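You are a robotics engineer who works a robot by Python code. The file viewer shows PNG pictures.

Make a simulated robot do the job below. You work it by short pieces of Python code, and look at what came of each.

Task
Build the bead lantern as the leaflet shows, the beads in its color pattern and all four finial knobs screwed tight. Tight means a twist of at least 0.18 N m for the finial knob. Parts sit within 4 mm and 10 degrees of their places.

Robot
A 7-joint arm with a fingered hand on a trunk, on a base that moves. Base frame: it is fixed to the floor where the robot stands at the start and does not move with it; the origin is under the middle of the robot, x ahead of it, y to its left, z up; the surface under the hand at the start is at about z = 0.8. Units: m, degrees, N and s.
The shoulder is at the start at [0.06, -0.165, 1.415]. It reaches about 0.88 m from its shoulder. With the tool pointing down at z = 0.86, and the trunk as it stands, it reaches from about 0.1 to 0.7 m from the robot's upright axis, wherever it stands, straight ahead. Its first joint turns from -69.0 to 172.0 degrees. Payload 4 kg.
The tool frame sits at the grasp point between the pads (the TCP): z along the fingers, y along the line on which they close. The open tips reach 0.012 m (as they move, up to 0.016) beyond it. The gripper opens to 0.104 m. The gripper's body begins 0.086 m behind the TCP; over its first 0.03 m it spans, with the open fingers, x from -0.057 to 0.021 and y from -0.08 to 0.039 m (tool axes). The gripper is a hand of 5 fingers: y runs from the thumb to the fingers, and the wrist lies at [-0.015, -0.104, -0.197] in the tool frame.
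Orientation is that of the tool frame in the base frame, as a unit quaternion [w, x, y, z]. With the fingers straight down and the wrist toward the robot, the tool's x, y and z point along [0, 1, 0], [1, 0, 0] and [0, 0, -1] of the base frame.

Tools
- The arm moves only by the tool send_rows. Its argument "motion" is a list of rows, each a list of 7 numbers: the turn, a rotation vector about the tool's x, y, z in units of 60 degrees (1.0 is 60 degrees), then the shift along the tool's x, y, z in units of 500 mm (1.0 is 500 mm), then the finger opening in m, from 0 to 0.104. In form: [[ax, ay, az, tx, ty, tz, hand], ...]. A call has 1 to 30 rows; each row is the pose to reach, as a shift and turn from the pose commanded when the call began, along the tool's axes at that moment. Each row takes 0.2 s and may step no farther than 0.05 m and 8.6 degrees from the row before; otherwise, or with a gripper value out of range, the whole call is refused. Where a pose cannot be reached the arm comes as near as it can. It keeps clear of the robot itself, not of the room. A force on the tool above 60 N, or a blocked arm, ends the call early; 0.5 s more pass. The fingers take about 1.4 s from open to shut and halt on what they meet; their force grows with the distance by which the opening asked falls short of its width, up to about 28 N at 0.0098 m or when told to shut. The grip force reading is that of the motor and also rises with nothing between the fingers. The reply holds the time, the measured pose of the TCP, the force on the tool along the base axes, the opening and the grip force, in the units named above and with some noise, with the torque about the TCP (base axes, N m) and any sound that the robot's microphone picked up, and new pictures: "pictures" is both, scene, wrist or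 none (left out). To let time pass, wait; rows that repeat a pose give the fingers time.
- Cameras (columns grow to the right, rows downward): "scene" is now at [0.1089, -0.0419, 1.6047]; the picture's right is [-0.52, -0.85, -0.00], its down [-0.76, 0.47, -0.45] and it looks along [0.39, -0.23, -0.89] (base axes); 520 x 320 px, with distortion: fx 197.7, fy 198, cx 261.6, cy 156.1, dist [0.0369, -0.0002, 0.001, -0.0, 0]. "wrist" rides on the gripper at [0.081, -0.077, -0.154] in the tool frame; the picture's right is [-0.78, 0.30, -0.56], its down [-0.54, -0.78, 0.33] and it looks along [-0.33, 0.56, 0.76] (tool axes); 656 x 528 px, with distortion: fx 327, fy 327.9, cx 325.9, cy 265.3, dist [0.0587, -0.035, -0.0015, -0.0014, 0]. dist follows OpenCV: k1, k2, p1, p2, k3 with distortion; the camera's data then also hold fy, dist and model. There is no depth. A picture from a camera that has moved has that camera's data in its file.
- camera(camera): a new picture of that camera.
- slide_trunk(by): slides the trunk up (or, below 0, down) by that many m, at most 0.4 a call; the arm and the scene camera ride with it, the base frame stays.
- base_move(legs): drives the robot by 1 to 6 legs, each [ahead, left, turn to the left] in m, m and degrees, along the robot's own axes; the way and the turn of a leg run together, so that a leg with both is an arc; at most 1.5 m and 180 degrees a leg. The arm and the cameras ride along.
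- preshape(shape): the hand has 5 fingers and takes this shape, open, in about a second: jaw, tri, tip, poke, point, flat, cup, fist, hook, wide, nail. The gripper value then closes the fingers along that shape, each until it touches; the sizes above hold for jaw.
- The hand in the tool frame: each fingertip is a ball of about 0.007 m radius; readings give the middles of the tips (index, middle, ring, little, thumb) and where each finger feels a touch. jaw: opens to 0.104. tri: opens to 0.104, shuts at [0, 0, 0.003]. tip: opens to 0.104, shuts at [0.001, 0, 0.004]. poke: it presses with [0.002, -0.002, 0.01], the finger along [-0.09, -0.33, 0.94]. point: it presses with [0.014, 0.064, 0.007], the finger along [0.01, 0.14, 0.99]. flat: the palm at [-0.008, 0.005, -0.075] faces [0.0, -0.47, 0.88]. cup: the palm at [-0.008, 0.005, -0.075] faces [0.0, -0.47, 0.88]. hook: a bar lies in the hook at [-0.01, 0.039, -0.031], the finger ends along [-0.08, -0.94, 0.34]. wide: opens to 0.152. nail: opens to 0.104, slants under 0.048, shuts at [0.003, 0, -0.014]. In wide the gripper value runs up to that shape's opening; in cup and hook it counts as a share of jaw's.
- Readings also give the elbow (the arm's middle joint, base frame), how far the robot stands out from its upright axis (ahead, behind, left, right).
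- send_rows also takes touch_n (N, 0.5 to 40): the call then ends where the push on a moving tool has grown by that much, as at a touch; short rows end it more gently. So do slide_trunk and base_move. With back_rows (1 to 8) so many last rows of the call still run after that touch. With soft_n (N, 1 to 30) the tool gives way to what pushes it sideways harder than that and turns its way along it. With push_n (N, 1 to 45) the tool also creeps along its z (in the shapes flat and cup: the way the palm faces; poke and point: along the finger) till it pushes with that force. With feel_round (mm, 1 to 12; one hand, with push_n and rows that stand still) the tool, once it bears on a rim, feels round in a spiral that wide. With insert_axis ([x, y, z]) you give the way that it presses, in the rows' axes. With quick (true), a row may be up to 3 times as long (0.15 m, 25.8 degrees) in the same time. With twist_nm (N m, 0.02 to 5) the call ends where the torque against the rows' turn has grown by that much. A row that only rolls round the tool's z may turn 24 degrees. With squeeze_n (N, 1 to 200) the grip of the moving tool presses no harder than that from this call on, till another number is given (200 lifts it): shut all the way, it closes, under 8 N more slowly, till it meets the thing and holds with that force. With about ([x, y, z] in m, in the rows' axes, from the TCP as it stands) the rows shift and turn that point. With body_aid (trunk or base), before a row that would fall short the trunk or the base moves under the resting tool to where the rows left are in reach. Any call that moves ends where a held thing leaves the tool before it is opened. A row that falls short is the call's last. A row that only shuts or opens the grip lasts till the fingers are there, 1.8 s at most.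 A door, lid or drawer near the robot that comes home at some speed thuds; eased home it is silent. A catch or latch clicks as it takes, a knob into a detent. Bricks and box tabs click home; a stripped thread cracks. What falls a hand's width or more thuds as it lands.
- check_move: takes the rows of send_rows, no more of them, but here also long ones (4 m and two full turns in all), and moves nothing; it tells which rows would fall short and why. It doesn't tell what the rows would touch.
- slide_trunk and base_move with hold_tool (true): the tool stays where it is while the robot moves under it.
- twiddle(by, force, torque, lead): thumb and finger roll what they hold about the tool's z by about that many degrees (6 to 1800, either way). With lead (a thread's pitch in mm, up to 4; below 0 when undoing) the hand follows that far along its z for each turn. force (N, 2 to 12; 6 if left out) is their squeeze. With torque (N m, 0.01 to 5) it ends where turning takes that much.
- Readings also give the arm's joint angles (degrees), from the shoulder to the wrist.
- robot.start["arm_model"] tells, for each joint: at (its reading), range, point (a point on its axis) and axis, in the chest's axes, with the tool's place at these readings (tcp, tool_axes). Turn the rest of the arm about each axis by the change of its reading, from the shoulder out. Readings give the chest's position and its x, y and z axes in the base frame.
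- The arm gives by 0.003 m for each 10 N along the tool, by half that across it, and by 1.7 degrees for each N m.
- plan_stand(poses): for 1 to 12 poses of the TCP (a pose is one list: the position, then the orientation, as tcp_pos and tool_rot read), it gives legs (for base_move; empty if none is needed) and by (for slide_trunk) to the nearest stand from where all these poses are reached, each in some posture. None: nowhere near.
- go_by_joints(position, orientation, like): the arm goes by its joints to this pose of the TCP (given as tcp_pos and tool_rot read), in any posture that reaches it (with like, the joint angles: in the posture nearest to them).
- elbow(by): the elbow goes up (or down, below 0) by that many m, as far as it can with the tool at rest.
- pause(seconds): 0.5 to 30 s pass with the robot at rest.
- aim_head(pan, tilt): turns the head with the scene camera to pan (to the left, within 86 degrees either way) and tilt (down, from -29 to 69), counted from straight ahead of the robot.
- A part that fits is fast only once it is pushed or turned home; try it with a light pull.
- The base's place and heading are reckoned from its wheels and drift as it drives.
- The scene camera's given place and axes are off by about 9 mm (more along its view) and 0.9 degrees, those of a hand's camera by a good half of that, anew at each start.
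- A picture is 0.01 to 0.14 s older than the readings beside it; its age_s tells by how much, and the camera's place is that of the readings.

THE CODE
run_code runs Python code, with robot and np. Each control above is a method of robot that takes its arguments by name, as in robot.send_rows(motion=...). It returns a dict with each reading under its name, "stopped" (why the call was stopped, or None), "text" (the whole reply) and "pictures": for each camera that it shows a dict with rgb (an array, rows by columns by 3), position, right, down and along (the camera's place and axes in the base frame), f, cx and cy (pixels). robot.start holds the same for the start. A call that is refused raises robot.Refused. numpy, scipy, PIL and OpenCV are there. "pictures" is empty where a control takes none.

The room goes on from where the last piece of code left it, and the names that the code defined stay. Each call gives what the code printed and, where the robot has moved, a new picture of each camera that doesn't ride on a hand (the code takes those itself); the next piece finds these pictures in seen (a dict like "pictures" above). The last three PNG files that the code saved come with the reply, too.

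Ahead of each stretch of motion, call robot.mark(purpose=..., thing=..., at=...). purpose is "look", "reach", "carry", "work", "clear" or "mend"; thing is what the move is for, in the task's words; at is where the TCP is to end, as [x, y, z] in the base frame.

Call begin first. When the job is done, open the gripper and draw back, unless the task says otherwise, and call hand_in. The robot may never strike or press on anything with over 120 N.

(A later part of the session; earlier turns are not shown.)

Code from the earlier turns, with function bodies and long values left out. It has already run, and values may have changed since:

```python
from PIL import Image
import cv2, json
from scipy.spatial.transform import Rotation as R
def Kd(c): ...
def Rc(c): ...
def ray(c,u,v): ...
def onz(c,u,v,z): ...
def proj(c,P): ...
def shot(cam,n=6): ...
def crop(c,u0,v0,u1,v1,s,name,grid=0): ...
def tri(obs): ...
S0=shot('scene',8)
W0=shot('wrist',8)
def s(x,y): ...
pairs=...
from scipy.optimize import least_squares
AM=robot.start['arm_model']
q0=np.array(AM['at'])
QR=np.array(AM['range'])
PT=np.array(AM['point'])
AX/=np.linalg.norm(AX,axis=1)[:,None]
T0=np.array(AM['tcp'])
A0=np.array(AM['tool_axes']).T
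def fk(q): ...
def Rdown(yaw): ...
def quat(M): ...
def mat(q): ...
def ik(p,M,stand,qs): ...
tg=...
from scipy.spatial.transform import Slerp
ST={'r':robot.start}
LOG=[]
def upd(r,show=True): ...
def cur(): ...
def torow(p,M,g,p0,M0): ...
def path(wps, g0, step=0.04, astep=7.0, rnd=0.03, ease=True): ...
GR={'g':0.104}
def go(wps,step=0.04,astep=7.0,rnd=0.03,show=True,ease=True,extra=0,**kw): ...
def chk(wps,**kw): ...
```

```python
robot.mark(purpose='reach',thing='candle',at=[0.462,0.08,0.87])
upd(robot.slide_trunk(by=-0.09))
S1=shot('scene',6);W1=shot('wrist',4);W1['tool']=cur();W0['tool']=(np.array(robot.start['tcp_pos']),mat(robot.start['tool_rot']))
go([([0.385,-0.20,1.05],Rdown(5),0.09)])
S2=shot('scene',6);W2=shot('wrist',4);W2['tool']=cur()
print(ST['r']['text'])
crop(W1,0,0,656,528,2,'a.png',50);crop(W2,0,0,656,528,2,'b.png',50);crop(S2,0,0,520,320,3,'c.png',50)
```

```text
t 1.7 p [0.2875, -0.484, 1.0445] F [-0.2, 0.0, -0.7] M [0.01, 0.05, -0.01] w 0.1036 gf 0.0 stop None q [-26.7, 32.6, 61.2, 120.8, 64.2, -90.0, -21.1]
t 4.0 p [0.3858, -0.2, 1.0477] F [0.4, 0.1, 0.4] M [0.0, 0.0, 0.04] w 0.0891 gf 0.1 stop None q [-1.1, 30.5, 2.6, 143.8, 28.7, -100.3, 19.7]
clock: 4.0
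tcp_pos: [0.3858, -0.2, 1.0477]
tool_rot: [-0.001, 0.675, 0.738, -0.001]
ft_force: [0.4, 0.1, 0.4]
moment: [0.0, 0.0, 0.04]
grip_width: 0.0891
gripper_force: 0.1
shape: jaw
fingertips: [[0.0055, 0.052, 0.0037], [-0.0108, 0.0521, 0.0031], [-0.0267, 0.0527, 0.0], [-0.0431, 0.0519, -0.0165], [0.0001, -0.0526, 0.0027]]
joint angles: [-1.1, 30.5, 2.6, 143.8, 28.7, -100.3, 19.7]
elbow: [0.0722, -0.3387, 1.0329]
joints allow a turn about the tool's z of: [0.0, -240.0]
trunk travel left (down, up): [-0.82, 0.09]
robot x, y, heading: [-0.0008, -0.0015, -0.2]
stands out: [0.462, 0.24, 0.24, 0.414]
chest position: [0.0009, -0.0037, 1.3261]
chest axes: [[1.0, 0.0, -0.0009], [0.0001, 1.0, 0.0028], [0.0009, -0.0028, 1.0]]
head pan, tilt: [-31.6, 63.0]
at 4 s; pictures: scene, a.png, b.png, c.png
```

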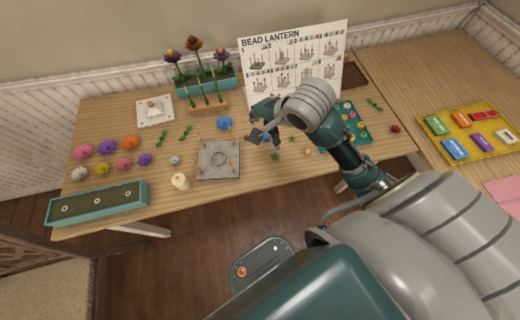

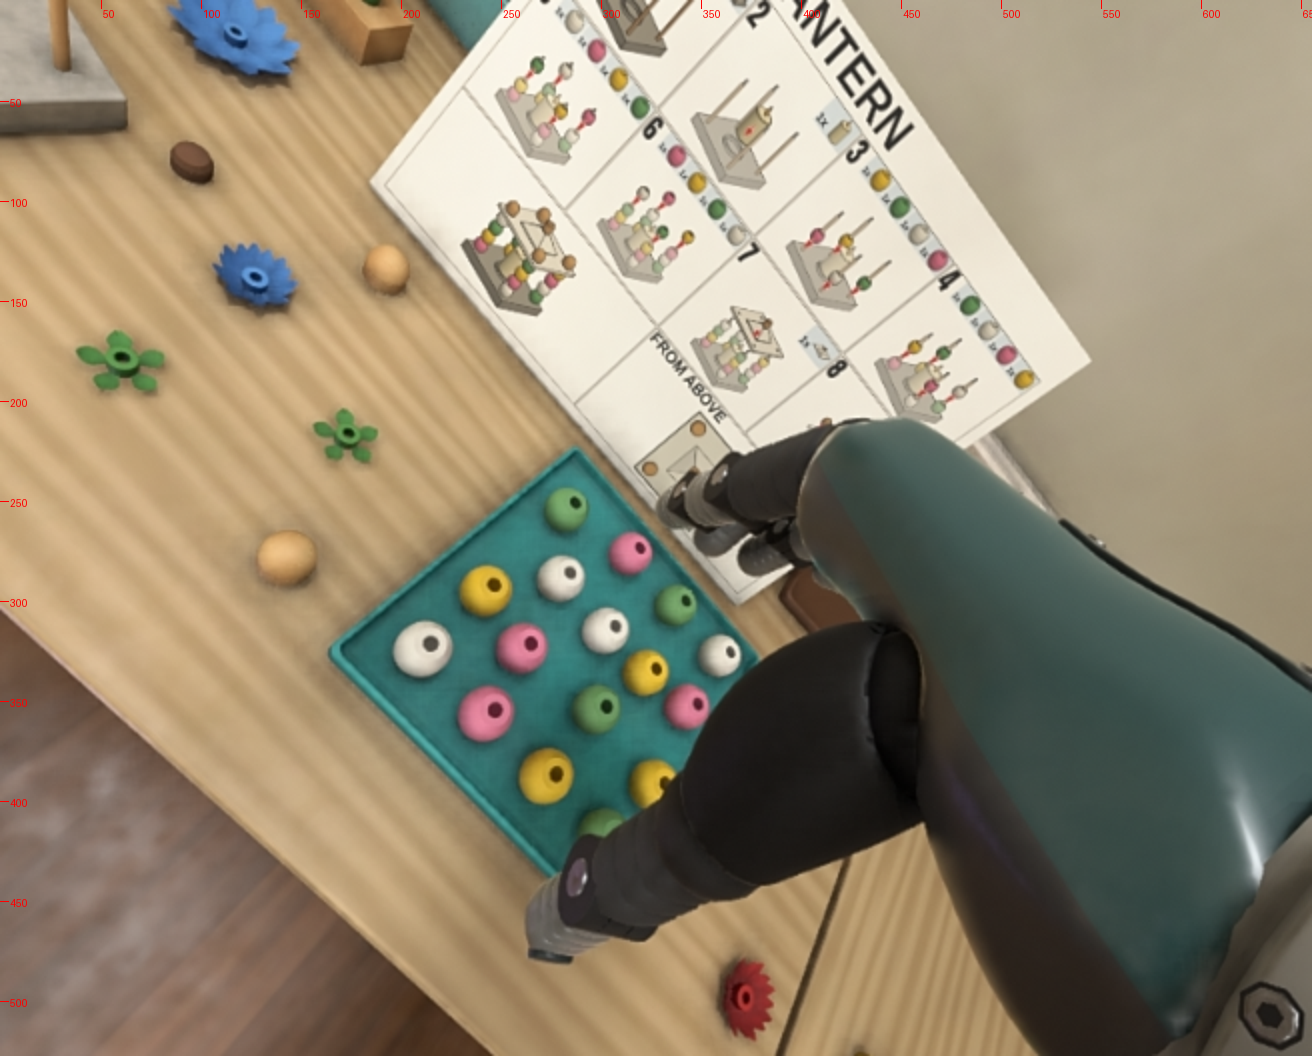

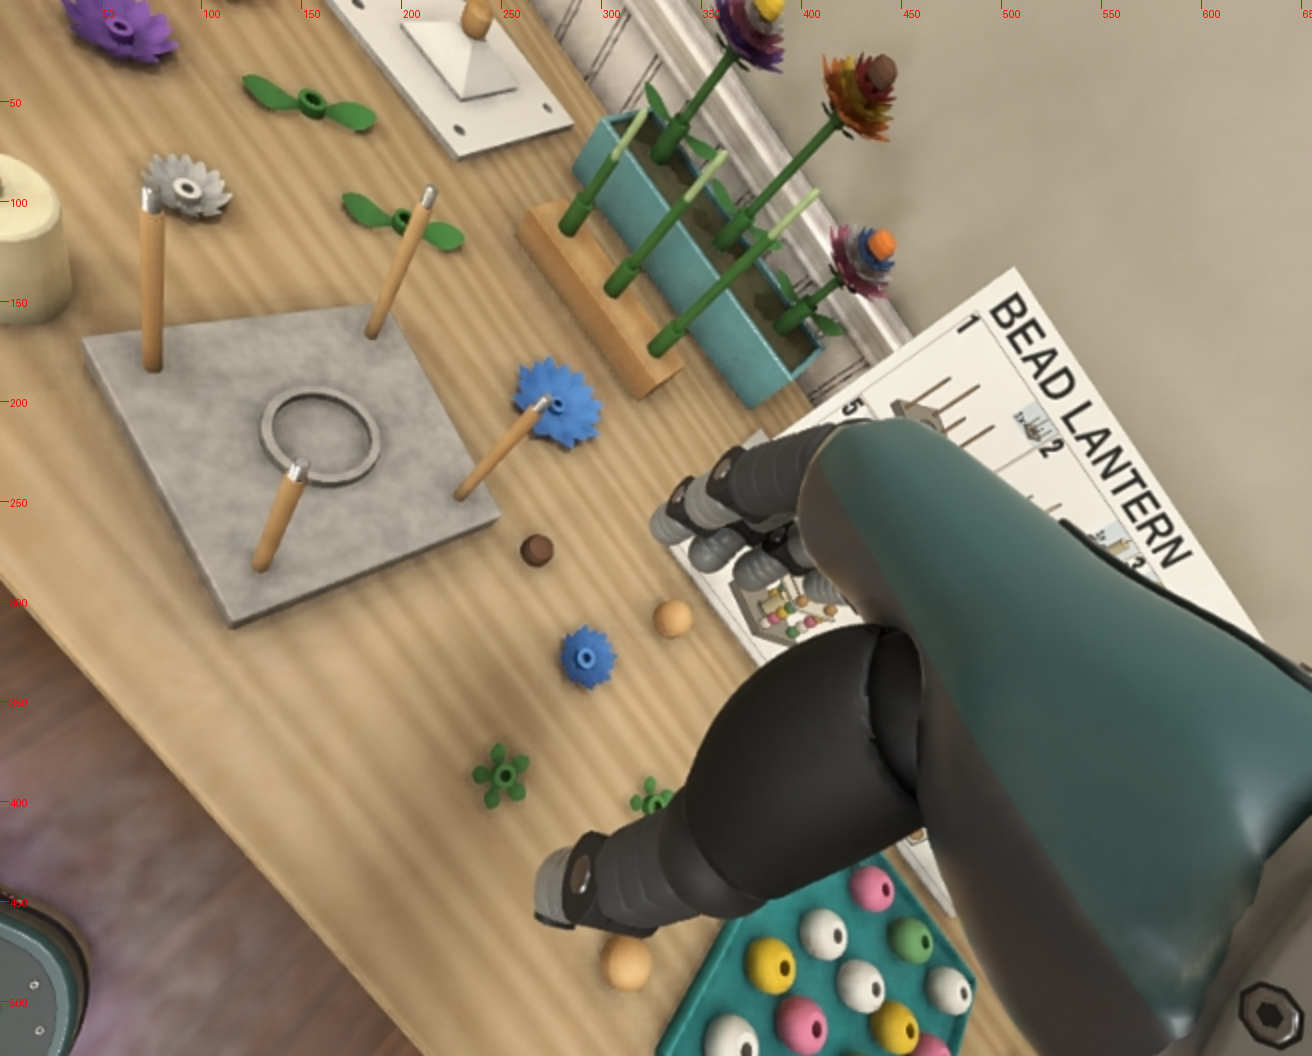

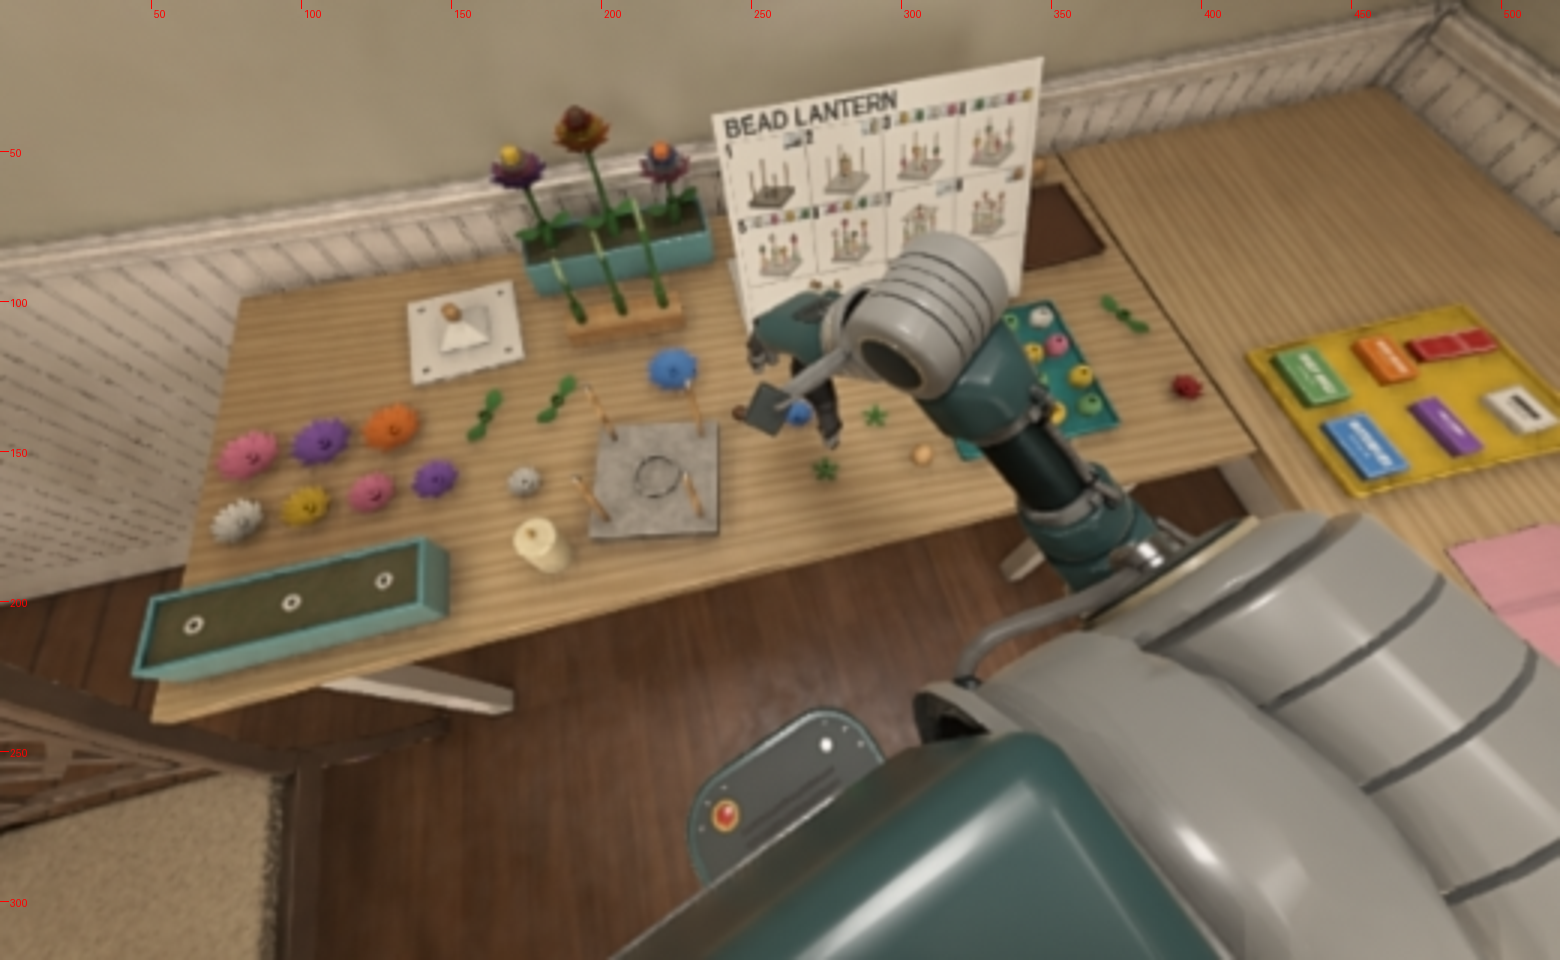

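```python
# leaflet homography in W1 from three visible corners and the plane found in W0/W2
TL=tri([(W2,507.5,133),(S2,713/3,116/3)])[0]
BL,e1=tri([(W0,173,131),(W1,185,91)]);TR,e2=tri([(W1,545,179.5),(W0,481,212)]);BR,e3=tri([(W1,369,301),(W2,475,457)])
print(TL,BL,TR,BR,e1,e2,e3)
def rect(c,O,U,V,w,h):
    a,b=np.meshgrid(np.linspace(0,1,w),np.linspace(0,1,h))
    P=O+a.reshape(-1,1)*U+b.reshape(-1,1)*V
    Q=(P-c['position'])@Rc(c);x=Q[:,0]/Q[:,2];y=Q[:,1]/Q[:,2];k1,k2,p1,p2,k3=c['dist'];r2=x*x+y*y;f=1+k1*r2+k2*r2*r2
    u=(x*f+2*p1*x*y+p2*(r2+2*x*x))*c['f']+c['cx'];v=(y*f+p1*(r2+2*y*y)+2*p2*x*y)*c['fy']+c['cy']
    return cv2.remap(c['rgb'],u.reshape(h,w).astype(np.float32),v.reshape(h,w).astype(np.float32),cv2.INTER_CUBIC)
Image.fromarray(rect(W1,BL+(TR-BR),BR-BL,BR-TR,1700,1300)).save('leaf.png')
crop(W2,20,70,300,330,5,'b.png',10)
```

```text
[ 0.7611 -0.3283  1.0603] [ 0.5921 -0.2791  0.8265] [ 0.6083 -0.6987  1.0699] [ 0.487  -0.6677  0.8077] [array([-0.2, -0.1]), array([0.2, 0.1])] [array([0.6, 1.1]), array([-0.5, -0.9])] [array([-0.9,  0.7]), array([ 0.9, -0.6])]
at 4 s; pictures: leaf.png, b.png
```

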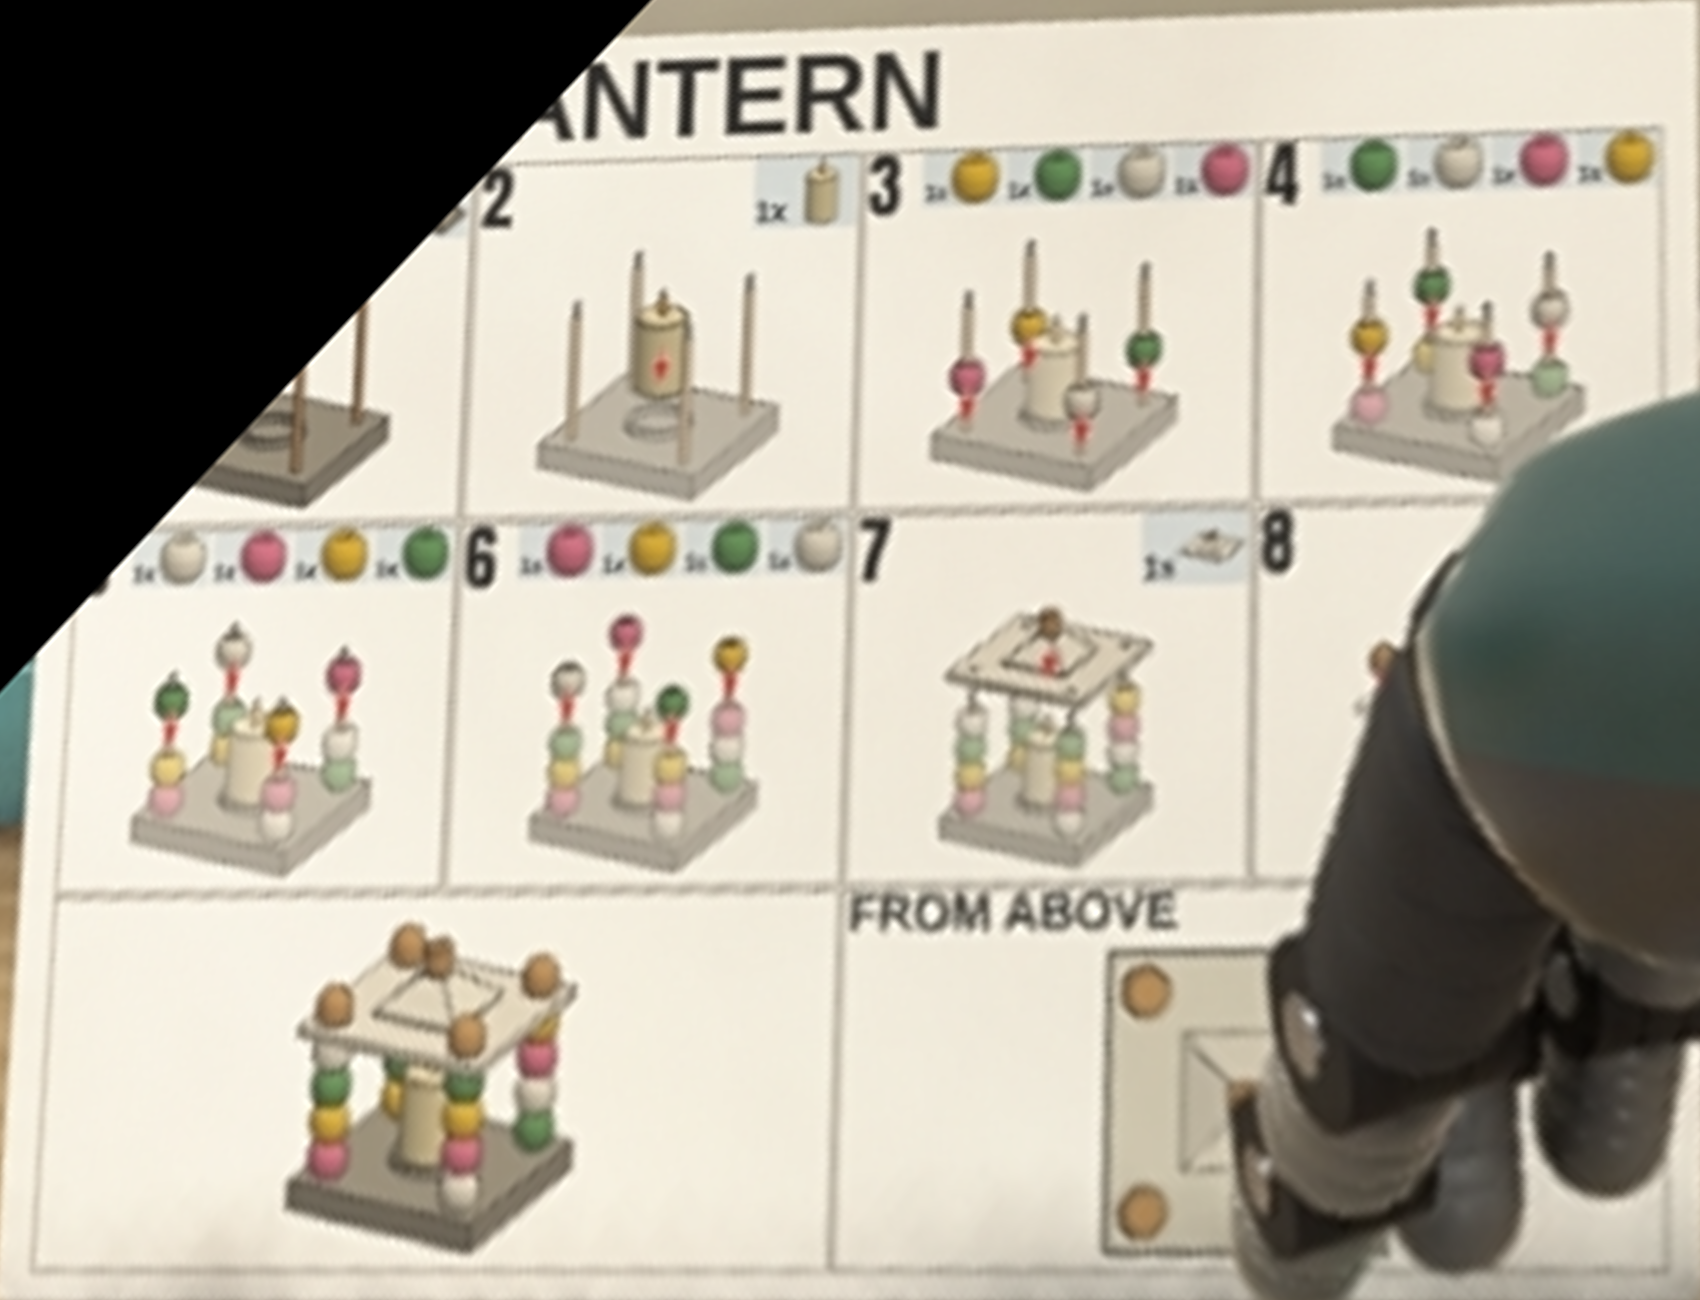

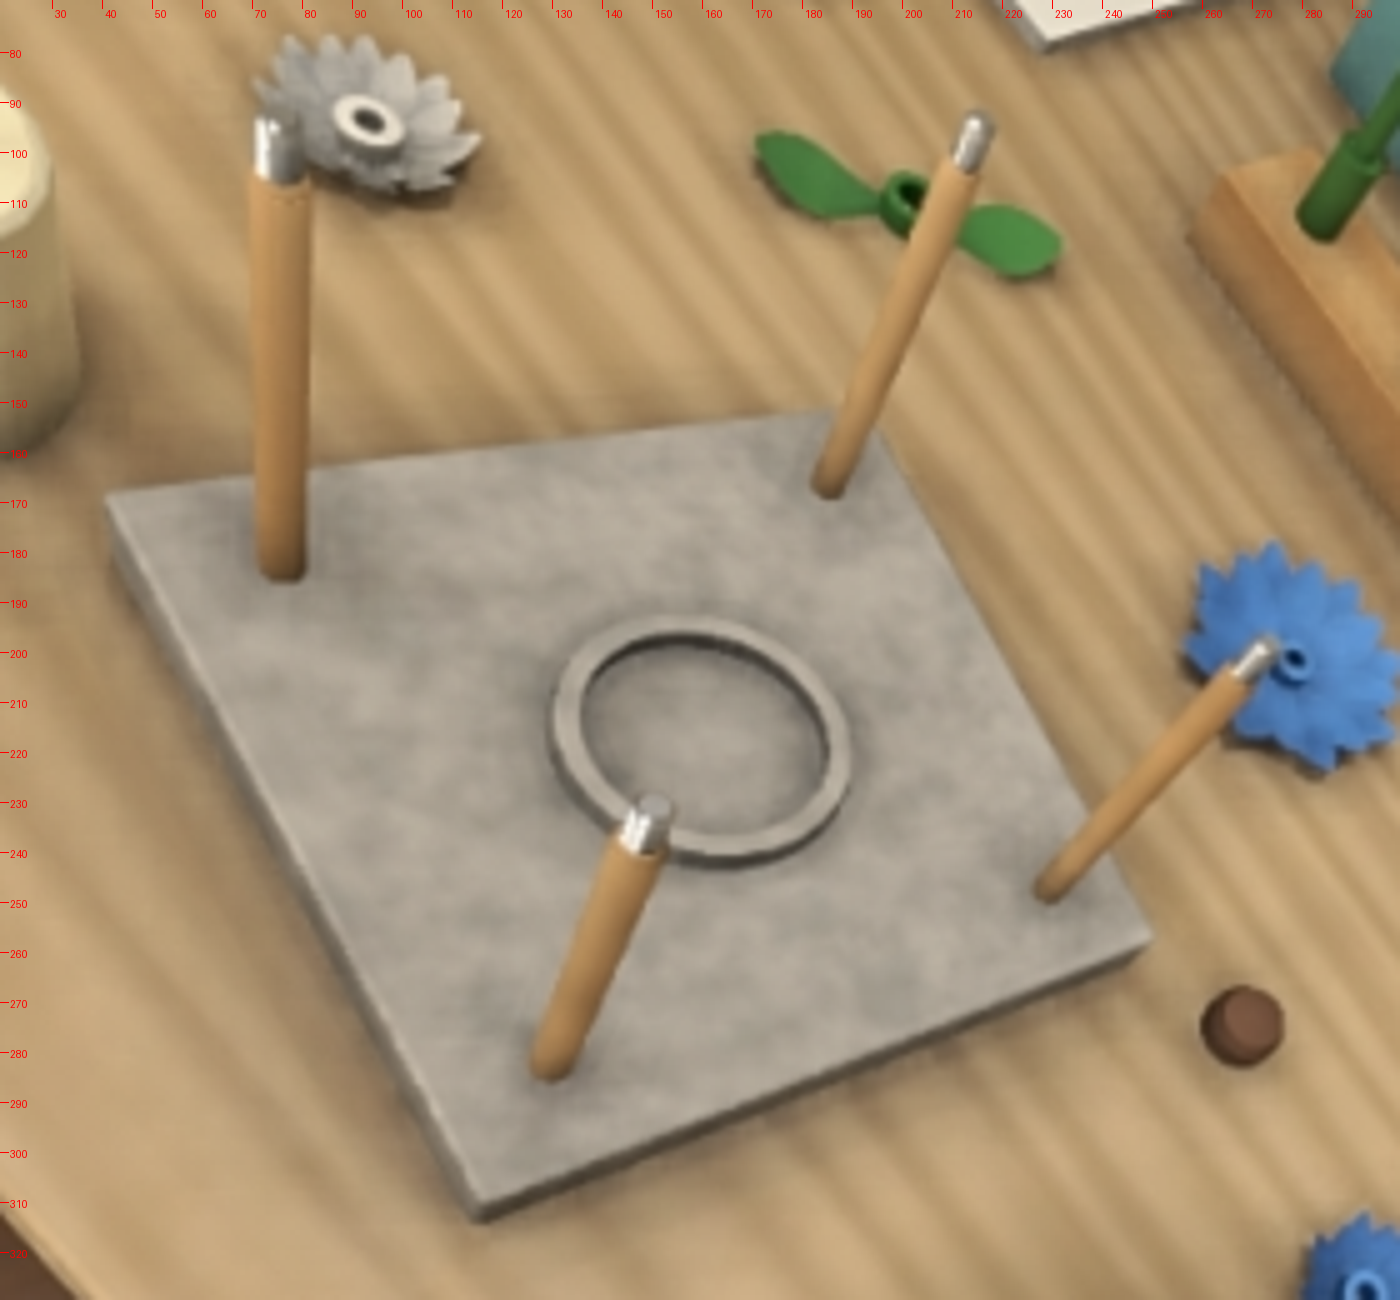

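```python
from scipy.ndimage import map_coordinates, gaussian_filter
def darkc(c,u,v,r=5):
    g=c['rgb'].astype(float).max(2)
    for it in range(3):
        ui,vi=int(round(u)),int(round(v));w=g[vi-r:vi+r+1,ui-r:ui+r+1];yy,xx=np.mgrid[-r:r+1,-r:r+1]
        m=(xx**2+yy**2<=r*r);lo=w[m].min();hi=np.percentile(w[m],80)
        wt=np.clip(((lo+hi)/2+0.2*(hi-lo)-w)/(0.4*(hi-lo)),0,1)*m
        u,v=ui+(wt*xx).sum()/wt.sum(),vi+(wt*yy).sum()/wt.sum()
    return u,v
h=lambda x,y:(x/2-.25,y/2-.25)
holes1={'G1':h(575,503),'P1':h(640,548),'G2':h(685,601),'W1':h(730,653),'W2':h(570,573),'W3':h(615,626),'Y1':h(656,668),'P2':h(697,705),'Y2':h(493,584),'P3':h(531,643),'G3':h(606,706),'W4':h(430,643),'P4':h(495,709),'Y4':h(556,774)}
holes0={'G1':(260,271),'P1':(289.5,290.5),'G2':(310,313),'W1':(330,336),'W2':(257,302.5),'W3':(277,325.5),'Y1':(295,344),'P2':(314,359),'Y2':(222,310),'P3':(239.5,334),'G3':(271.5,361),'Y3':(297,394),'W4':(194,335),'P4':(221,364),'Y4':(247.5,390.5),'G4':(273,417)}
holes2={'P1':h(884,888),'G2':h(924,941),'W1':h(963,993),'W2':h(837,935),'W3':h(876,989),'Y1':h(909,1030),'Y2':h(785,968),'P3':h(817,1028)}
CAM={'W0':W0,'W1':W1,'W2':W2,'S0':S0,'S1':S1,'S2':S2}
OBS=[]
for cn,d in (('W0',holes0),('W1',holes1),('W2',holes2)):
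    for k,uv in d.items():
        u,v=darkc(CAM[cn],*uv,r=4 if cn=='W0' else 5);OBS.append((cn,'h'+k,u,v,0.3))
for cn,k,u,v in [('W0','kA',178,170),('W1','kA',*h(386,269)),('W2','kA',*h(673,618)),('W0','kB',132,300),('W1','kB',*h(287,557)),('W2','kB',*h(626,963)),
  ('W0','brown',93,128),('W1','brown',*h(192,162)),('W2','brown',*h(537,550))]: OBS.append((cn,k,u,v,0.6))
for cn,k,u,v in [('W1','blue',*h(255,278)),('W2','blue',*h(586,657)),('W0','blue',120.5,177),('W1','sep2',*h(122,357)),('W2','sep2',*h(506,775)),('W1','BLUE',*h(235,34)),('W2','BLUE',*h(557,404))]:
    OBS.append((cn,k,*darkc(CAM[cn],u,v,3),0.5))
b=lambda x,y:(20+x/5-.5,70+y/5-.5)
for cn,k,u,v in [('W2','cBR',*b(1153,936)),('W1','cBR',*h(126,100)),('W0','cBR',64,105),('W2','cFL',*b(104,497)),('W2','cFR',*b(480,1207)),('W2','lTL',507.5,133),('W0','lBL',173,131),('W1','lBL',185,91),('W1','lTR',545,179.5),('W0','lTR',481,212),('W0','lBR',337,313),('W1','lBR',369,301)]: OBS.append((cn,k,u,v,0.8))
for k,uv in {'kA':s(821,616),'kB':s(1039,787),'brown':s(707,709),'blue':s(814,707),'sep2':s(863,811),'BLUE':s(585,625),'cBR':s(668,725),'cFL':s(440,932),'cFR':s(668,929),'lTL':s(661,183),'lBL':s(733,592),'lTR':s(1252,73),'lBR':s(1221,487),
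 'hW4':s(1150,731),'hP4':s(1218,716),'hY4':s(1284,701),'hG4':s(1353,683),'hG1':s(1081,577),'hW1':s(1264,519),'hY3':s(1336,631)}.items(): OBS.append(('S0',k,*uv,0.6))
CAL={'W':np.zeros(6),'S':np.zeros(6)}
def cc(c,kind=None,x=None):
    kind=kind or ('W' if c['f']>300 else 'S');x=CAL[kind] if x is None else x
    M=Rc(c);d=dict(c);M2=M@R.from_rotvec(x[:3]).as_matrix()
    d['position']=c['position']+M@x[3:];d['right'],d['down'],d['along']=M2.T;return d
PTS={}
def bundle(extra=None,verbose=True):
    names=sorted({o[1] for o in OBS if sum(p[1]==o[1] for p in OBS)>1});cams=sorted({o[0] for o in OBS})
    ob=[o for o in OBS if o[1] in names]
    P0=np.array([tri([(cc(CAM[o[0]]),o[2],o[3]) for o in ob if o[1]==n])[0] for n in names])
    idx={cn:([names.index(o[1]) for o in ob if o[0]==cn],np.array([o[2:] for o in ob if o[0]==cn])) for cn in cams}
    def f(x,det=False):
        P=x[12+6*len(cams):].reshape(-1,3);res=[x[0:3]/0.006,x[3:6]/0.0035,x[6:9]/0.01,x[9:12]/0.006];out={}
        for i,cn in enumerate(cams):
            ii,uv=idx[cn]
            if not ii: continue
            e=x[12+6*i:18+6*i];res+=[e[:3]/0.0007,e[3:]/0.0003]
            c=cc(CAM[cn],x=(x[:6] if cn[0]=='W' else x[6:12])+e)
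            d=proj(c,P[ii])-uv[:,:2];out[cn]=d;res.append((d/uv[:,2:]).ravel())
        if extra: res.append(extra(dict(zip(names,P))))
        return out if det else np.concatenate(res)
    x0=np.r_[CAL['W'],CAL['S'],np.zeros(6*len(cams)),P0.ravel()]
    sol=least_squares(f,x0,loss='soft_l1',f_scale=2,x_scale=0.001)
    CAL['W'],CAL['S']=sol.x[:6],sol.x[6:12];PTS.update(zip(names,sol.x[12+6*len(cams):].reshape(-1,3)))
    cov=np.linalg.pinv(sol.jac.T@sol.jac)
    print('W',np.degrees(CAL['W'][:3]),CAL['W'][3:]*1000,'sd',np.sqrt(np.diag(cov))[3:6]*1000,'S',np.degrees(CAL['S'][:3]),CAL['S'][3:]*1000)
    for cn,d in f(sol.x,True).items(): print(cn,'rms',np.sqrt((d**2).mean()).round(2),'max',np.abs(d).max().round(2),names[idx[cn][0][np.abs(d).max(1).argmax()]])
    if verbose:
        for n in names: print(n,PTS[n])
bundle()
crop(S2,160,110,260,200,12,'c.png',10)
```

```text
W [1.4056 0.3625 0.0356] [ 0.4373  2.1069 -1.406 ] sd [3.2857 3.457  3.2572] S [-0.0012 -1.1456 -0.0947] [-3.6325  0.3392  1.6557]
S0 rms 0.19 max 0.41 lBR
W0 rms 0.26 max 0.82 lBL
W1 rms 0.16 max 0.57 lBL
W2 rms 0.26 max 0.58 hW1
BLUE [ 0.6457 -0.1502  0.8202]
blue [ 0.4895 -0.2655  0.8168]
brown [ 0.5339 -0.1983  0.8159]
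cBR [ 0.5295 -0.1629  0.8308]
cFL [0.4606 0.0441 0.8433]
cFR [ 0.3923 -0.0883  0.8215]
hG1 [ 0.4707 -0.4975  0.8371]
hG2 [ 0.4563 -0.6058  0.8353]
hG3 [ 0.3569 -0.5754  0.832 ]
hG4 [ 0.2892 -0.6042  0.843 ]
hP1 [ 0.4713 -0.5557  0.8373]
hP2 [ 0.3894 -0.638   0.8367]
hP3 [ 0.3674 -0.5125  0.8327]
hP4 [ 0.3219 -0.5093  0.8349]
hW1 [ 0.4404 -0.6549  0.8353]
hW2 [ 0.4233 -0.5162  0.8335]
hW3 [ 0.4078 -0.5606  0.8335]
hW4 [ 0.3378 -0.4599  0.8342]
hY1 [ 0.3968 -0.5999  0.8345]
hY2 [ 0.3878 -0.4755  0.8333]
hY3 [ 0.3315 -0.6313  0.8344]
hY4 [ 0.3068 -0.5594  0.8331]
kA [ 0.5561 -0.3126  0.8188]
kB [ 0.3486 -0.3741  0.8144]
lBL [ 0.6176 -0.2677  0.8153]
lBR [ 0.4939 -0.6619  0.8187]
lTL [ 0.759  -0.3138  1.072 ]
lTR [ 0.6346 -0.7096  1.0707]
sep2 [ 0.3994 -0.2537  0.8158]
at 4 s; pictures: c.png
```

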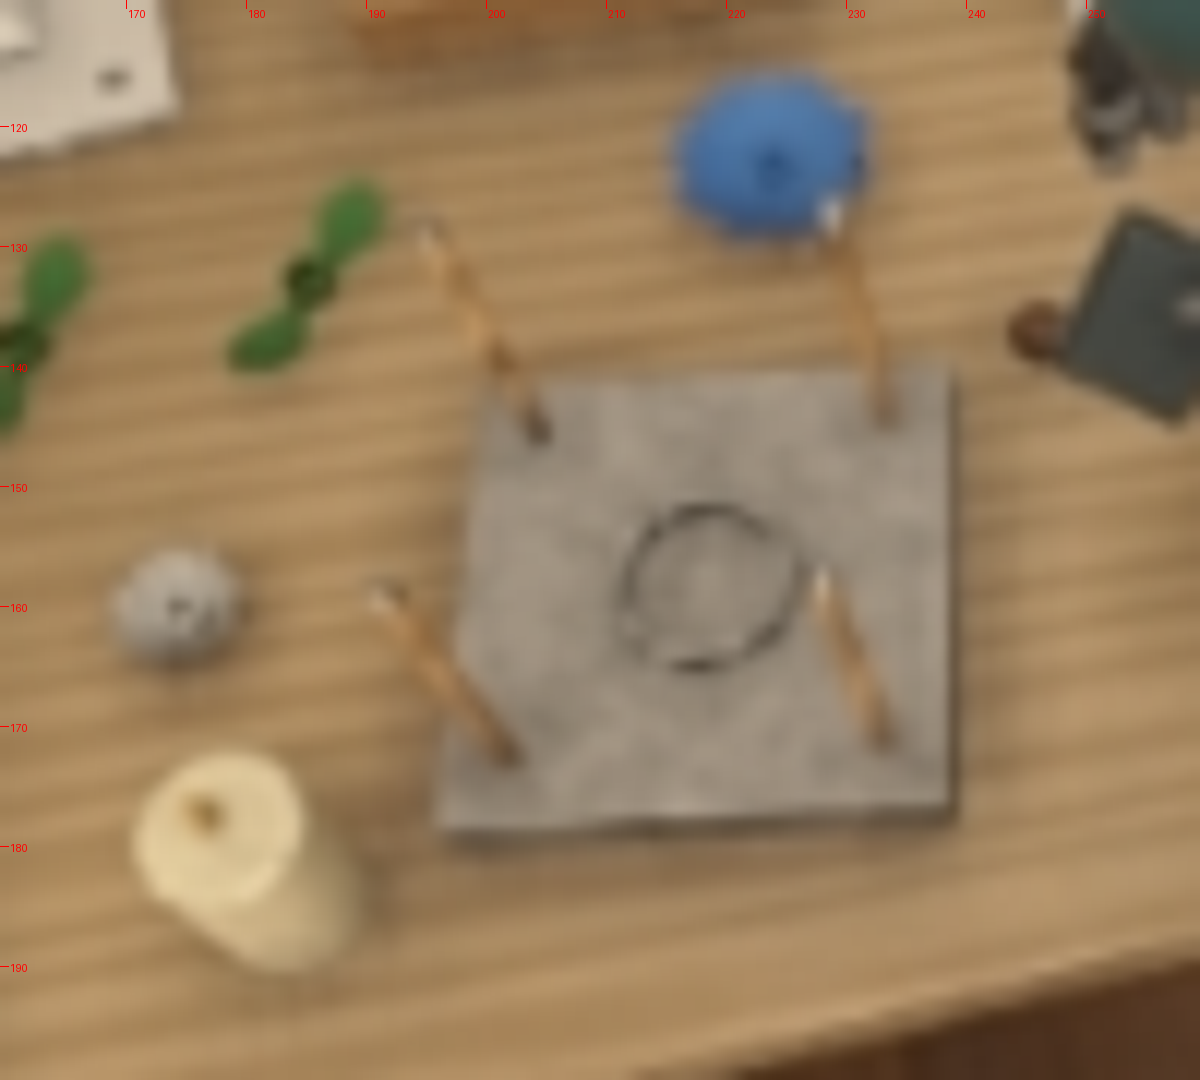

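```python
c2=cc(W2);s2=cc(S2)
def vert(c,xy,u,v):
    r=ray(c,u,v);d=np.array(xy[:2])-c['position'][:2];t=d@r[:2]/(r[:2]@r[:2]);P=c['position']+t*r;return P[2],np.linalg.norm(P[:2]-xy[:2])
feet={'FL':b(282,563),'BL':b(829,484),'BR':b(1048,888),'FR':b(553,1060)}
tops={'FL':b(278,128),'BL':b(978,122),'BR':b(1268,646),'FR':b(654,808)}
for k in feet:
    F=onz(c2,*feet[k],0.826);print(k,F,vert(c2,F,*tops[k]))
print('ring',onz(c2,*b(704,737),0.83))
for k,uv in {'FL':b(104,497),'FR':b(480,1207),'BR':b(1153,936),'BL':b(858,407)}.items(): print(k,onz(c2,*uv,0.826))
t=lambda x,y:(160+x/12-.5,110+y/12-.5)
Cb=onz(s2,*t(285,900),0.802);print('candle',Cb,vert(s2,Cb,*t(220,830)),vert(s2,Cb,*t(200,808)))
print('ringS',onz(s2,*t(710,588),0.83))
for uv in [(0,161),(35,143),(29,104),(0,77),(0,119)]: print(onz(c2,*uv,0.802),onz(c2,*uv,0.885))
```

```text
FL [0.4782 0.0245 0.826 ] (np.float64(0.9493570333478767), np.float64(7.593923393094061e-05))
BL [ 0.5824 -0.0313  0.826 ] (np.float64(0.951231394398742), np.float64(0.000203919828579352))
BR [ 0.5254 -0.1348  0.826 ] (np.float64(0.9516355886348575), np.float64(0.0014685900616389655))
FR [ 0.4226 -0.0794  0.826 ] (np.float64(0.9489342505755101), np.float64(0.0006284019214847939))
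ring [ 0.5008 -0.055   0.83  ]
FL [0.4678 0.0523 0.826 ]
FR [ 0.3912 -0.0887  0.826 ]
BR [ 0.5328 -0.1631  0.826 ]
BL [ 0.6081 -0.022   0.826 ]
candle [0.4802 0.1022 0.802 ] (np.float64(0.8588442764038927), np.float64(0.002781192152750085)) (np.float64(0.8750249086258168), np.float64(0.003661723889801893))
ringS [ 0.4939 -0.0575  0.83  ]
[0.4605 0.0894 0.802 ] [0.4277 0.0449 0.885 ]
[0.4991 0.0877 0.802 ] [0.4583 0.0436 0.885 ]
[0.533  0.1248 0.802 ] [0.4852 0.073  0.885 ]
[0.5379 0.1626 0.802 ] [0.4891 0.103  0.885 ]
[0.4978 0.1244 0.802 ] [0.4573 0.0727 0.885 ]
at 4 s; pictures: none, as the robot has not moved
```

```python
def wshot(name,n=4):
    c=shot('wrist',n);c['tool']=cur();CAM[name]=c;return c
robot.mark(purpose='reach',thing='candle',at=[0.485,0.104,0.845])
go([([0.455,-0.02,1.025],Rdown(15),0.085)])
W3=wshot('W3')
go([([0.482,0.10,1.005],Rdown(25),0.08),([0.485,0.104,0.93],Rdown(25),0.08)])
W4=wshot('W4')
crop(W3,0,0,656,528,2,'a.png',50);crop(W4,0,0,656,528,2,'b.png',50)
```

```text
t 5.7 p [0.4539, -0.018, 1.0271] F [-0.2, -0.4, -0.2] M [0.02, -0.02, -0.03] w 0.0846 gf 0.1 stop None q [19.0, 13.2, -31.1, 127.2, 9.6, -100.7, 23.8]
t 8.1 p [0.4846, 0.1034, 0.93] F [-0.2, 0.0, 0.2] M [0.0, -0.06, 0.03] w 0.0815 gf 0.0 stop None q [29.8, 11.8, -55.3, 103.2, 11.0, -78.5, 34.7]
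at 8 s; pictures: scene, a.png, b.png
```

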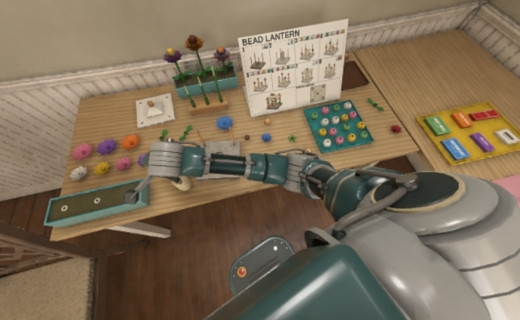

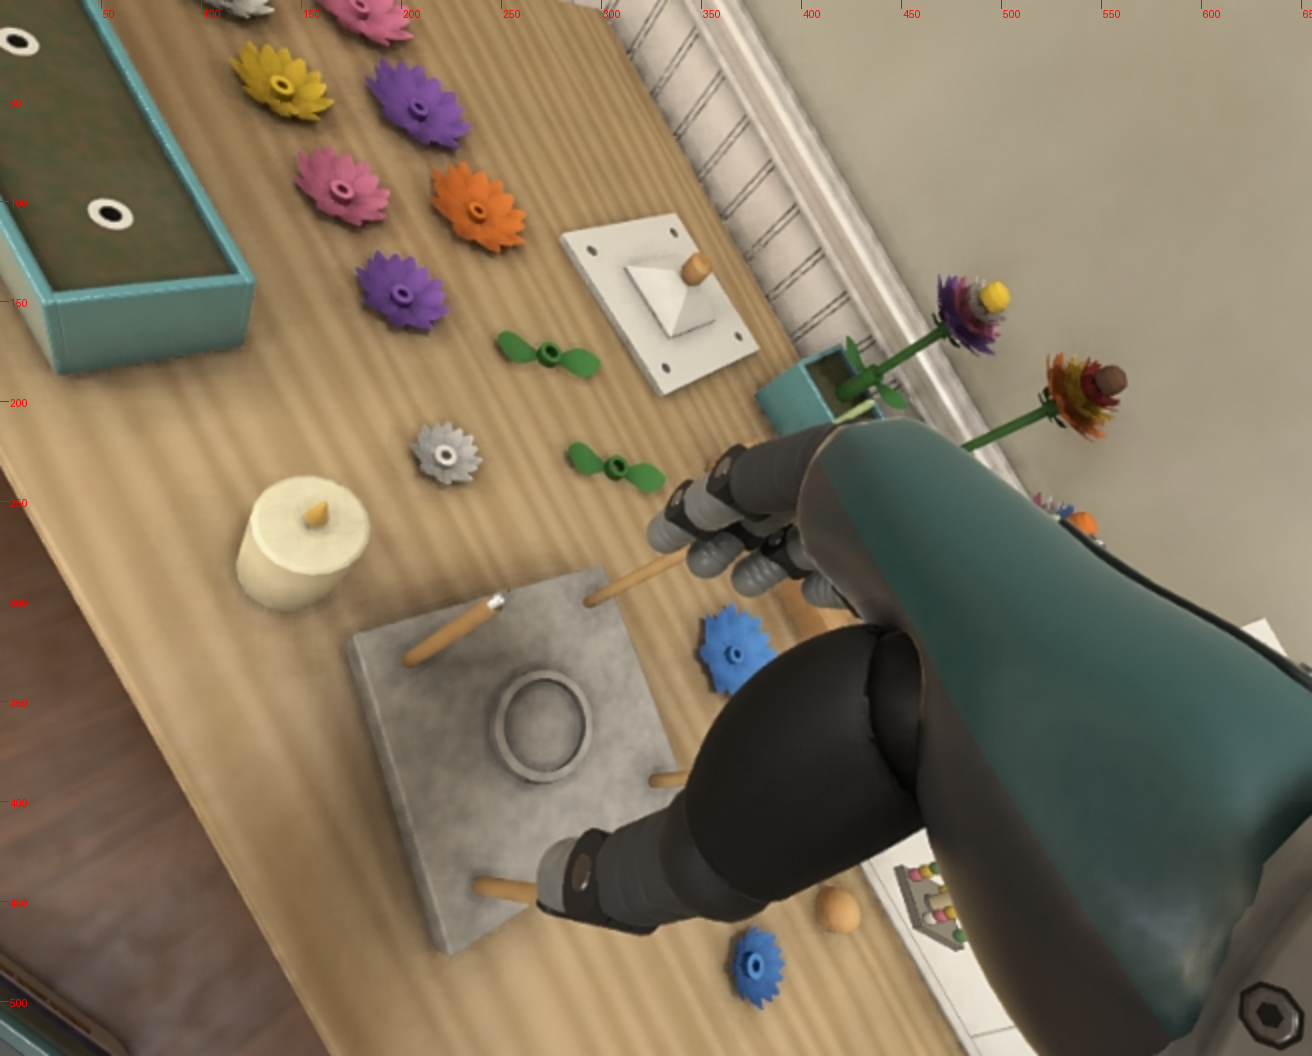

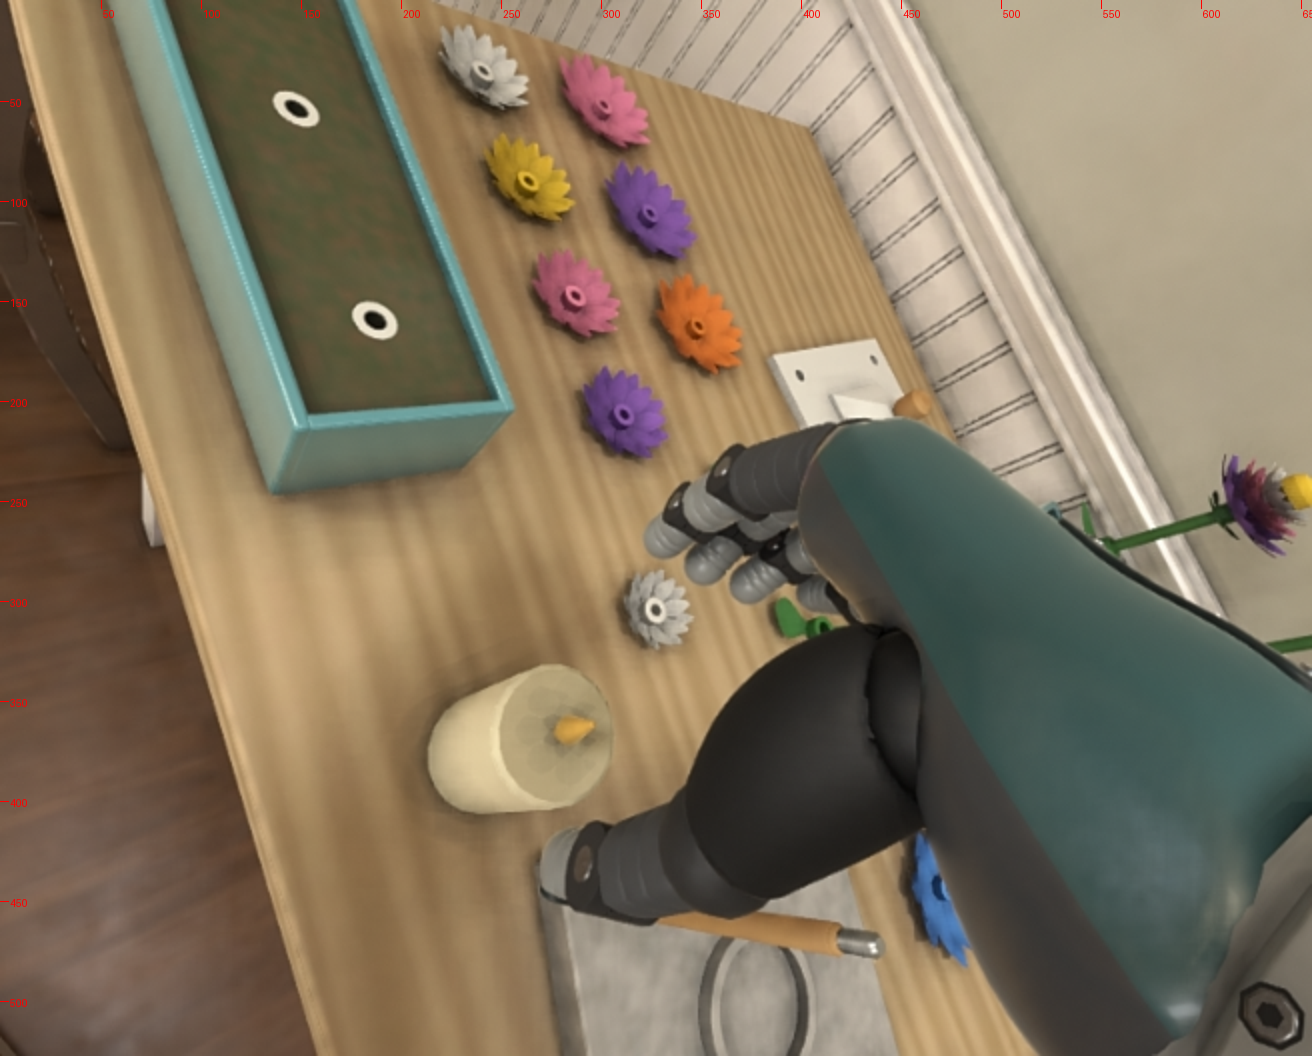

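```python
def add(cn,d,r=3,sd=0.4,dark=True):
    for k,uv in d.items():
        u,v=darkc(CAM[cn],*uv,r) if dark else uv
        OBS.append((cn,k,u,v,sd))
add('W3',{'pl1':h(110,214),'pl2':h(17,41)},r=8,sd=0.3);add('W4',{'pl1':h(375,320),'pl2':h(296,109)},r=8,sd=0.3)
add('W3',{'fY':h(281,86),'fP':h(342,190),'fV':h(402,293),'fO':h(478,210),'fV2':h(419,107),'fW':h(446,455),'BLUE':h(736,654),'blue':h(755,965),'rFL':h(592,250),'rBL':h(673,232),'rBR':h(739,336),'rFR':h(666,368)})
add('W4',{'fY':h(527,181),'fP':h(575,296),'fV':h(623,414),'fO':h(698,326),'fV2':h(648,213),'fW':h(655,609),'rFL':h(800,375),'rBL':h(874,358)})
add('W2',{'fW':h(187,188),'fV':h(122,29),'rFR':h(460,129),'rBR':h(547,107)})
add('W3',{'kA':h(838,910),'cFL':h(354,636),'cFR':h(449,953),'cBL':h(604,567),'tFL':h(500,599),'flame':h(326,500)},sd=0.7,dark=False)
add('W4',{'tFL':h(878,946),'flame':h(595,727)},sd=0.8,dark=False)
add('W2',{'tFL':tops['FL'],'cBL':b(858,407)},sd=0.8,dark=False)
add('S2',{'fW':t(178,606),'BLUE':t(774,164),'cFL':t(436,828),'cFR':t(950,803),'cBR':t(949,371),'rFR':(426/3-.33,370/3-.33),'rBR':t(114,79),'rFL':(421/3-.33,311/3-.33),'rBL':(504/3-.33,293/3-.33),'pl1':(384/3-.33,580/3-.33),'pl2':(291/3-.33,602/3-.33),'kB':(923/3-.33,455/3-.33),'lTL':(712/3-.33,115/3-.33),'lTR':(1044/3-.33,57/3-.33)},sd=0.6,dark=False)
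bundle()
```

```text
W [ 1.3527  1.07   -0.0426] [-0.0647 -1.1468  0.3083] sd [2.6894 2.8534 2.9404] S [ 0.2032 -1.096  -0.0463] [-5.2812 -3.6637  1.2927]
S0 rms 0.26 max 0.92 cFL
S2 rms 9.09 max 27.6 rBL
W0 rms 0.26 max 0.77 lBL
W1 rms 0.17 max 0.57 lBL
W2 rms 0.29 max 0.72 hW1
W3 rms 0.42 max 1.62 tFL
W4 rms 0.4 max 1.24 tFL
BLUE [ 0.6536 -0.1539  0.8186]
blue [ 0.4961 -0.2693  0.8157]
brown [ 0.5412 -0.2019  0.8141]
cBL [ 0.6054 -0.0285  0.8383]
cBR [ 0.5371 -0.166   0.8282]
cFL [0.4711 0.0461 0.8323]
cFR [ 0.3976 -0.0912  0.8254]
fO [0.7678 0.2164 0.8172]
fP [0.6818 0.2631 0.8168]
fV [0.6582 0.1884 0.8171]
fV2 [0.796  0.3023 0.8159]
fW [0.5939 0.0911 0.8171]
fY [0.7063 0.339  0.8158]
flame [0.4816 0.0941 0.9002]
hG1 [ 0.4757 -0.5011  0.8394]
hG2 [ 0.4602 -0.6086  0.8401]
hG3 [ 0.3616 -0.5784  0.8349]
hG4 [ 0.2937 -0.6064  0.8466]
hP1 [ 0.4754 -0.5588  0.8414]
hP2 [ 0.3934 -0.6406  0.8411]
hP3 [ 0.3718 -0.5153  0.8359]
hP4 [ 0.327  -0.5124  0.8365]
hW1 [ 0.4439 -0.6573  0.8407]
hW2 [ 0.4277 -0.5193  0.8368]
hW3 [ 0.412  -0.5633  0.8376]
hW4 [ 0.343  -0.4631  0.8354]
hY1 [ 0.4007 -0.6023  0.8391]
hY2 [ 0.3924 -0.4786  0.836 ]
hY3 [ 0.3362 -0.6344  0.8369]
hY4 [ 0.3117 -0.5623  0.8353]
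kA [ 0.5623 -0.3167  0.8192]
kB [ 0.3539 -0.3776  0.8152]
lBL [ 0.6252 -0.2717  0.8143]
lBR [ 0.4993 -0.6663  0.8216]
lTL [ 0.7635 -0.3154  1.0757]
lTR [ 0.6358 -0.71    1.0767]
pl1 [0.527  0.2577 0.8628]
pl2 [0.5557 0.3493 0.8628]
rBL [0.9604 0.123  0.8161]
rBR [0.9201 0.0091 0.823 ]
rFL [0.8452 0.1495 0.8152]
rFR [0.8113 0.0362 0.8194]
sep2 [ 0.4055 -0.2572  0.8146]
tFL [0.4784 0.0185 0.9561]
at 8 s; pictures: none, as the robot has not moved
```

```python
ren={'rFR':'rFL','rBR':'rFR','rFL':'rBL','rBL':'rBR'}
OBS[:]=[(o[0],ren[o[1]],*o[2:]) if o[0]=='S2' and o[1] in ren else o for o in OBS]
OBS[:]=[o for o in OBS if o[1]!='cBL']
bundle()
crop(W4,200,320,460,528,6,'a.png',10);crop(W3,100,220,360,490,5,'b.png',10)
```

```text
W [ 1.3333  1.0675 -0.0537] [-0.1958 -1.3245  0.1879] sd [2.6843 2.7703 2.9308] S [ 0.2214 -1.096  -0.0027] [-5.4952 -3.2284  1.3334]
S0 rms 0.27 max 0.97 cFL
S2 rms 0.32 max 1.3 rBR
W0 rms 0.26 max 0.76 lBL
W1 rms 0.17 max 0.57 lBL
W2 rms 0.28 max 0.72 hW1
W3 rms 0.41 max 1.73 tFL
W4 rms 0.39 max 1.25 tFL
BLUE [ 0.6537 -0.1537  0.8184]
blue [ 0.496  -0.2691  0.8157]
brown [ 0.5411 -0.2017  0.814 ]
cBR [ 0.537  -0.1659  0.8282]
cFL [0.4711 0.0463 0.8322]
cFR [ 0.3975 -0.091   0.8254]
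fO [0.7667 0.2163 0.818 ]
fP [0.6809 0.2628 0.8176]
fV [0.6581 0.1885 0.817 ]
fV2 [0.7945 0.3019 0.8167]
fW [0.5937 0.0912 0.8171]
fY [0.7051 0.3384 0.8167]
flame [0.4814 0.0942 0.9005]
hG1 [ 0.4756 -0.501   0.8394]
hG2 [ 0.46   -0.6083  0.8403]
hG3 [ 0.3615 -0.5782  0.835 ]
hG4 [ 0.2938 -0.6068  0.8455]
hP1 [ 0.4752 -0.5586  0.8415]
hP2 [ 0.3933 -0.6404  0.8412]
hP3 [ 0.3716 -0.5151  0.8361]
hP4 [ 0.3269 -0.5123  0.8363]
hW1 [ 0.4437 -0.657   0.8409]
hW2 [ 0.4276 -0.5191  0.837 ]
hW3 [ 0.4118 -0.5631  0.8377]
hW4 [ 0.3429 -0.4629  0.8352]
hY1 [ 0.4005 -0.6021  0.8393]
hY2 [ 0.3923 -0.4785  0.8361]
hY3 [ 0.3364 -0.6348  0.8359]
hY4 [ 0.3116 -0.5622  0.8352]
kA [ 0.5622 -0.3165  0.8191]
kB [ 0.3538 -0.3775  0.8153]
lBL [ 0.6252 -0.2715  0.8142]
lBR [ 0.499  -0.6661  0.8218]
lTL [ 0.7635 -0.3153  1.0757]
lTR [ 0.6351 -0.7094  1.0769]
pl1 [0.5265 0.2575 0.8634]
pl2 [0.555  0.3487 0.8636]
rBL [0.9529 0.1232 0.8198]
rBR [0.923  0.0096 0.8213]
rFL [0.8404 0.1492 0.8179]
rFR [0.8118 0.0363 0.819 ]
sep2 [ 0.4054 -0.257   0.8146]
tFL [0.4783 0.0186 0.9562]
at 8 s; pictures: a.png, b.png
```

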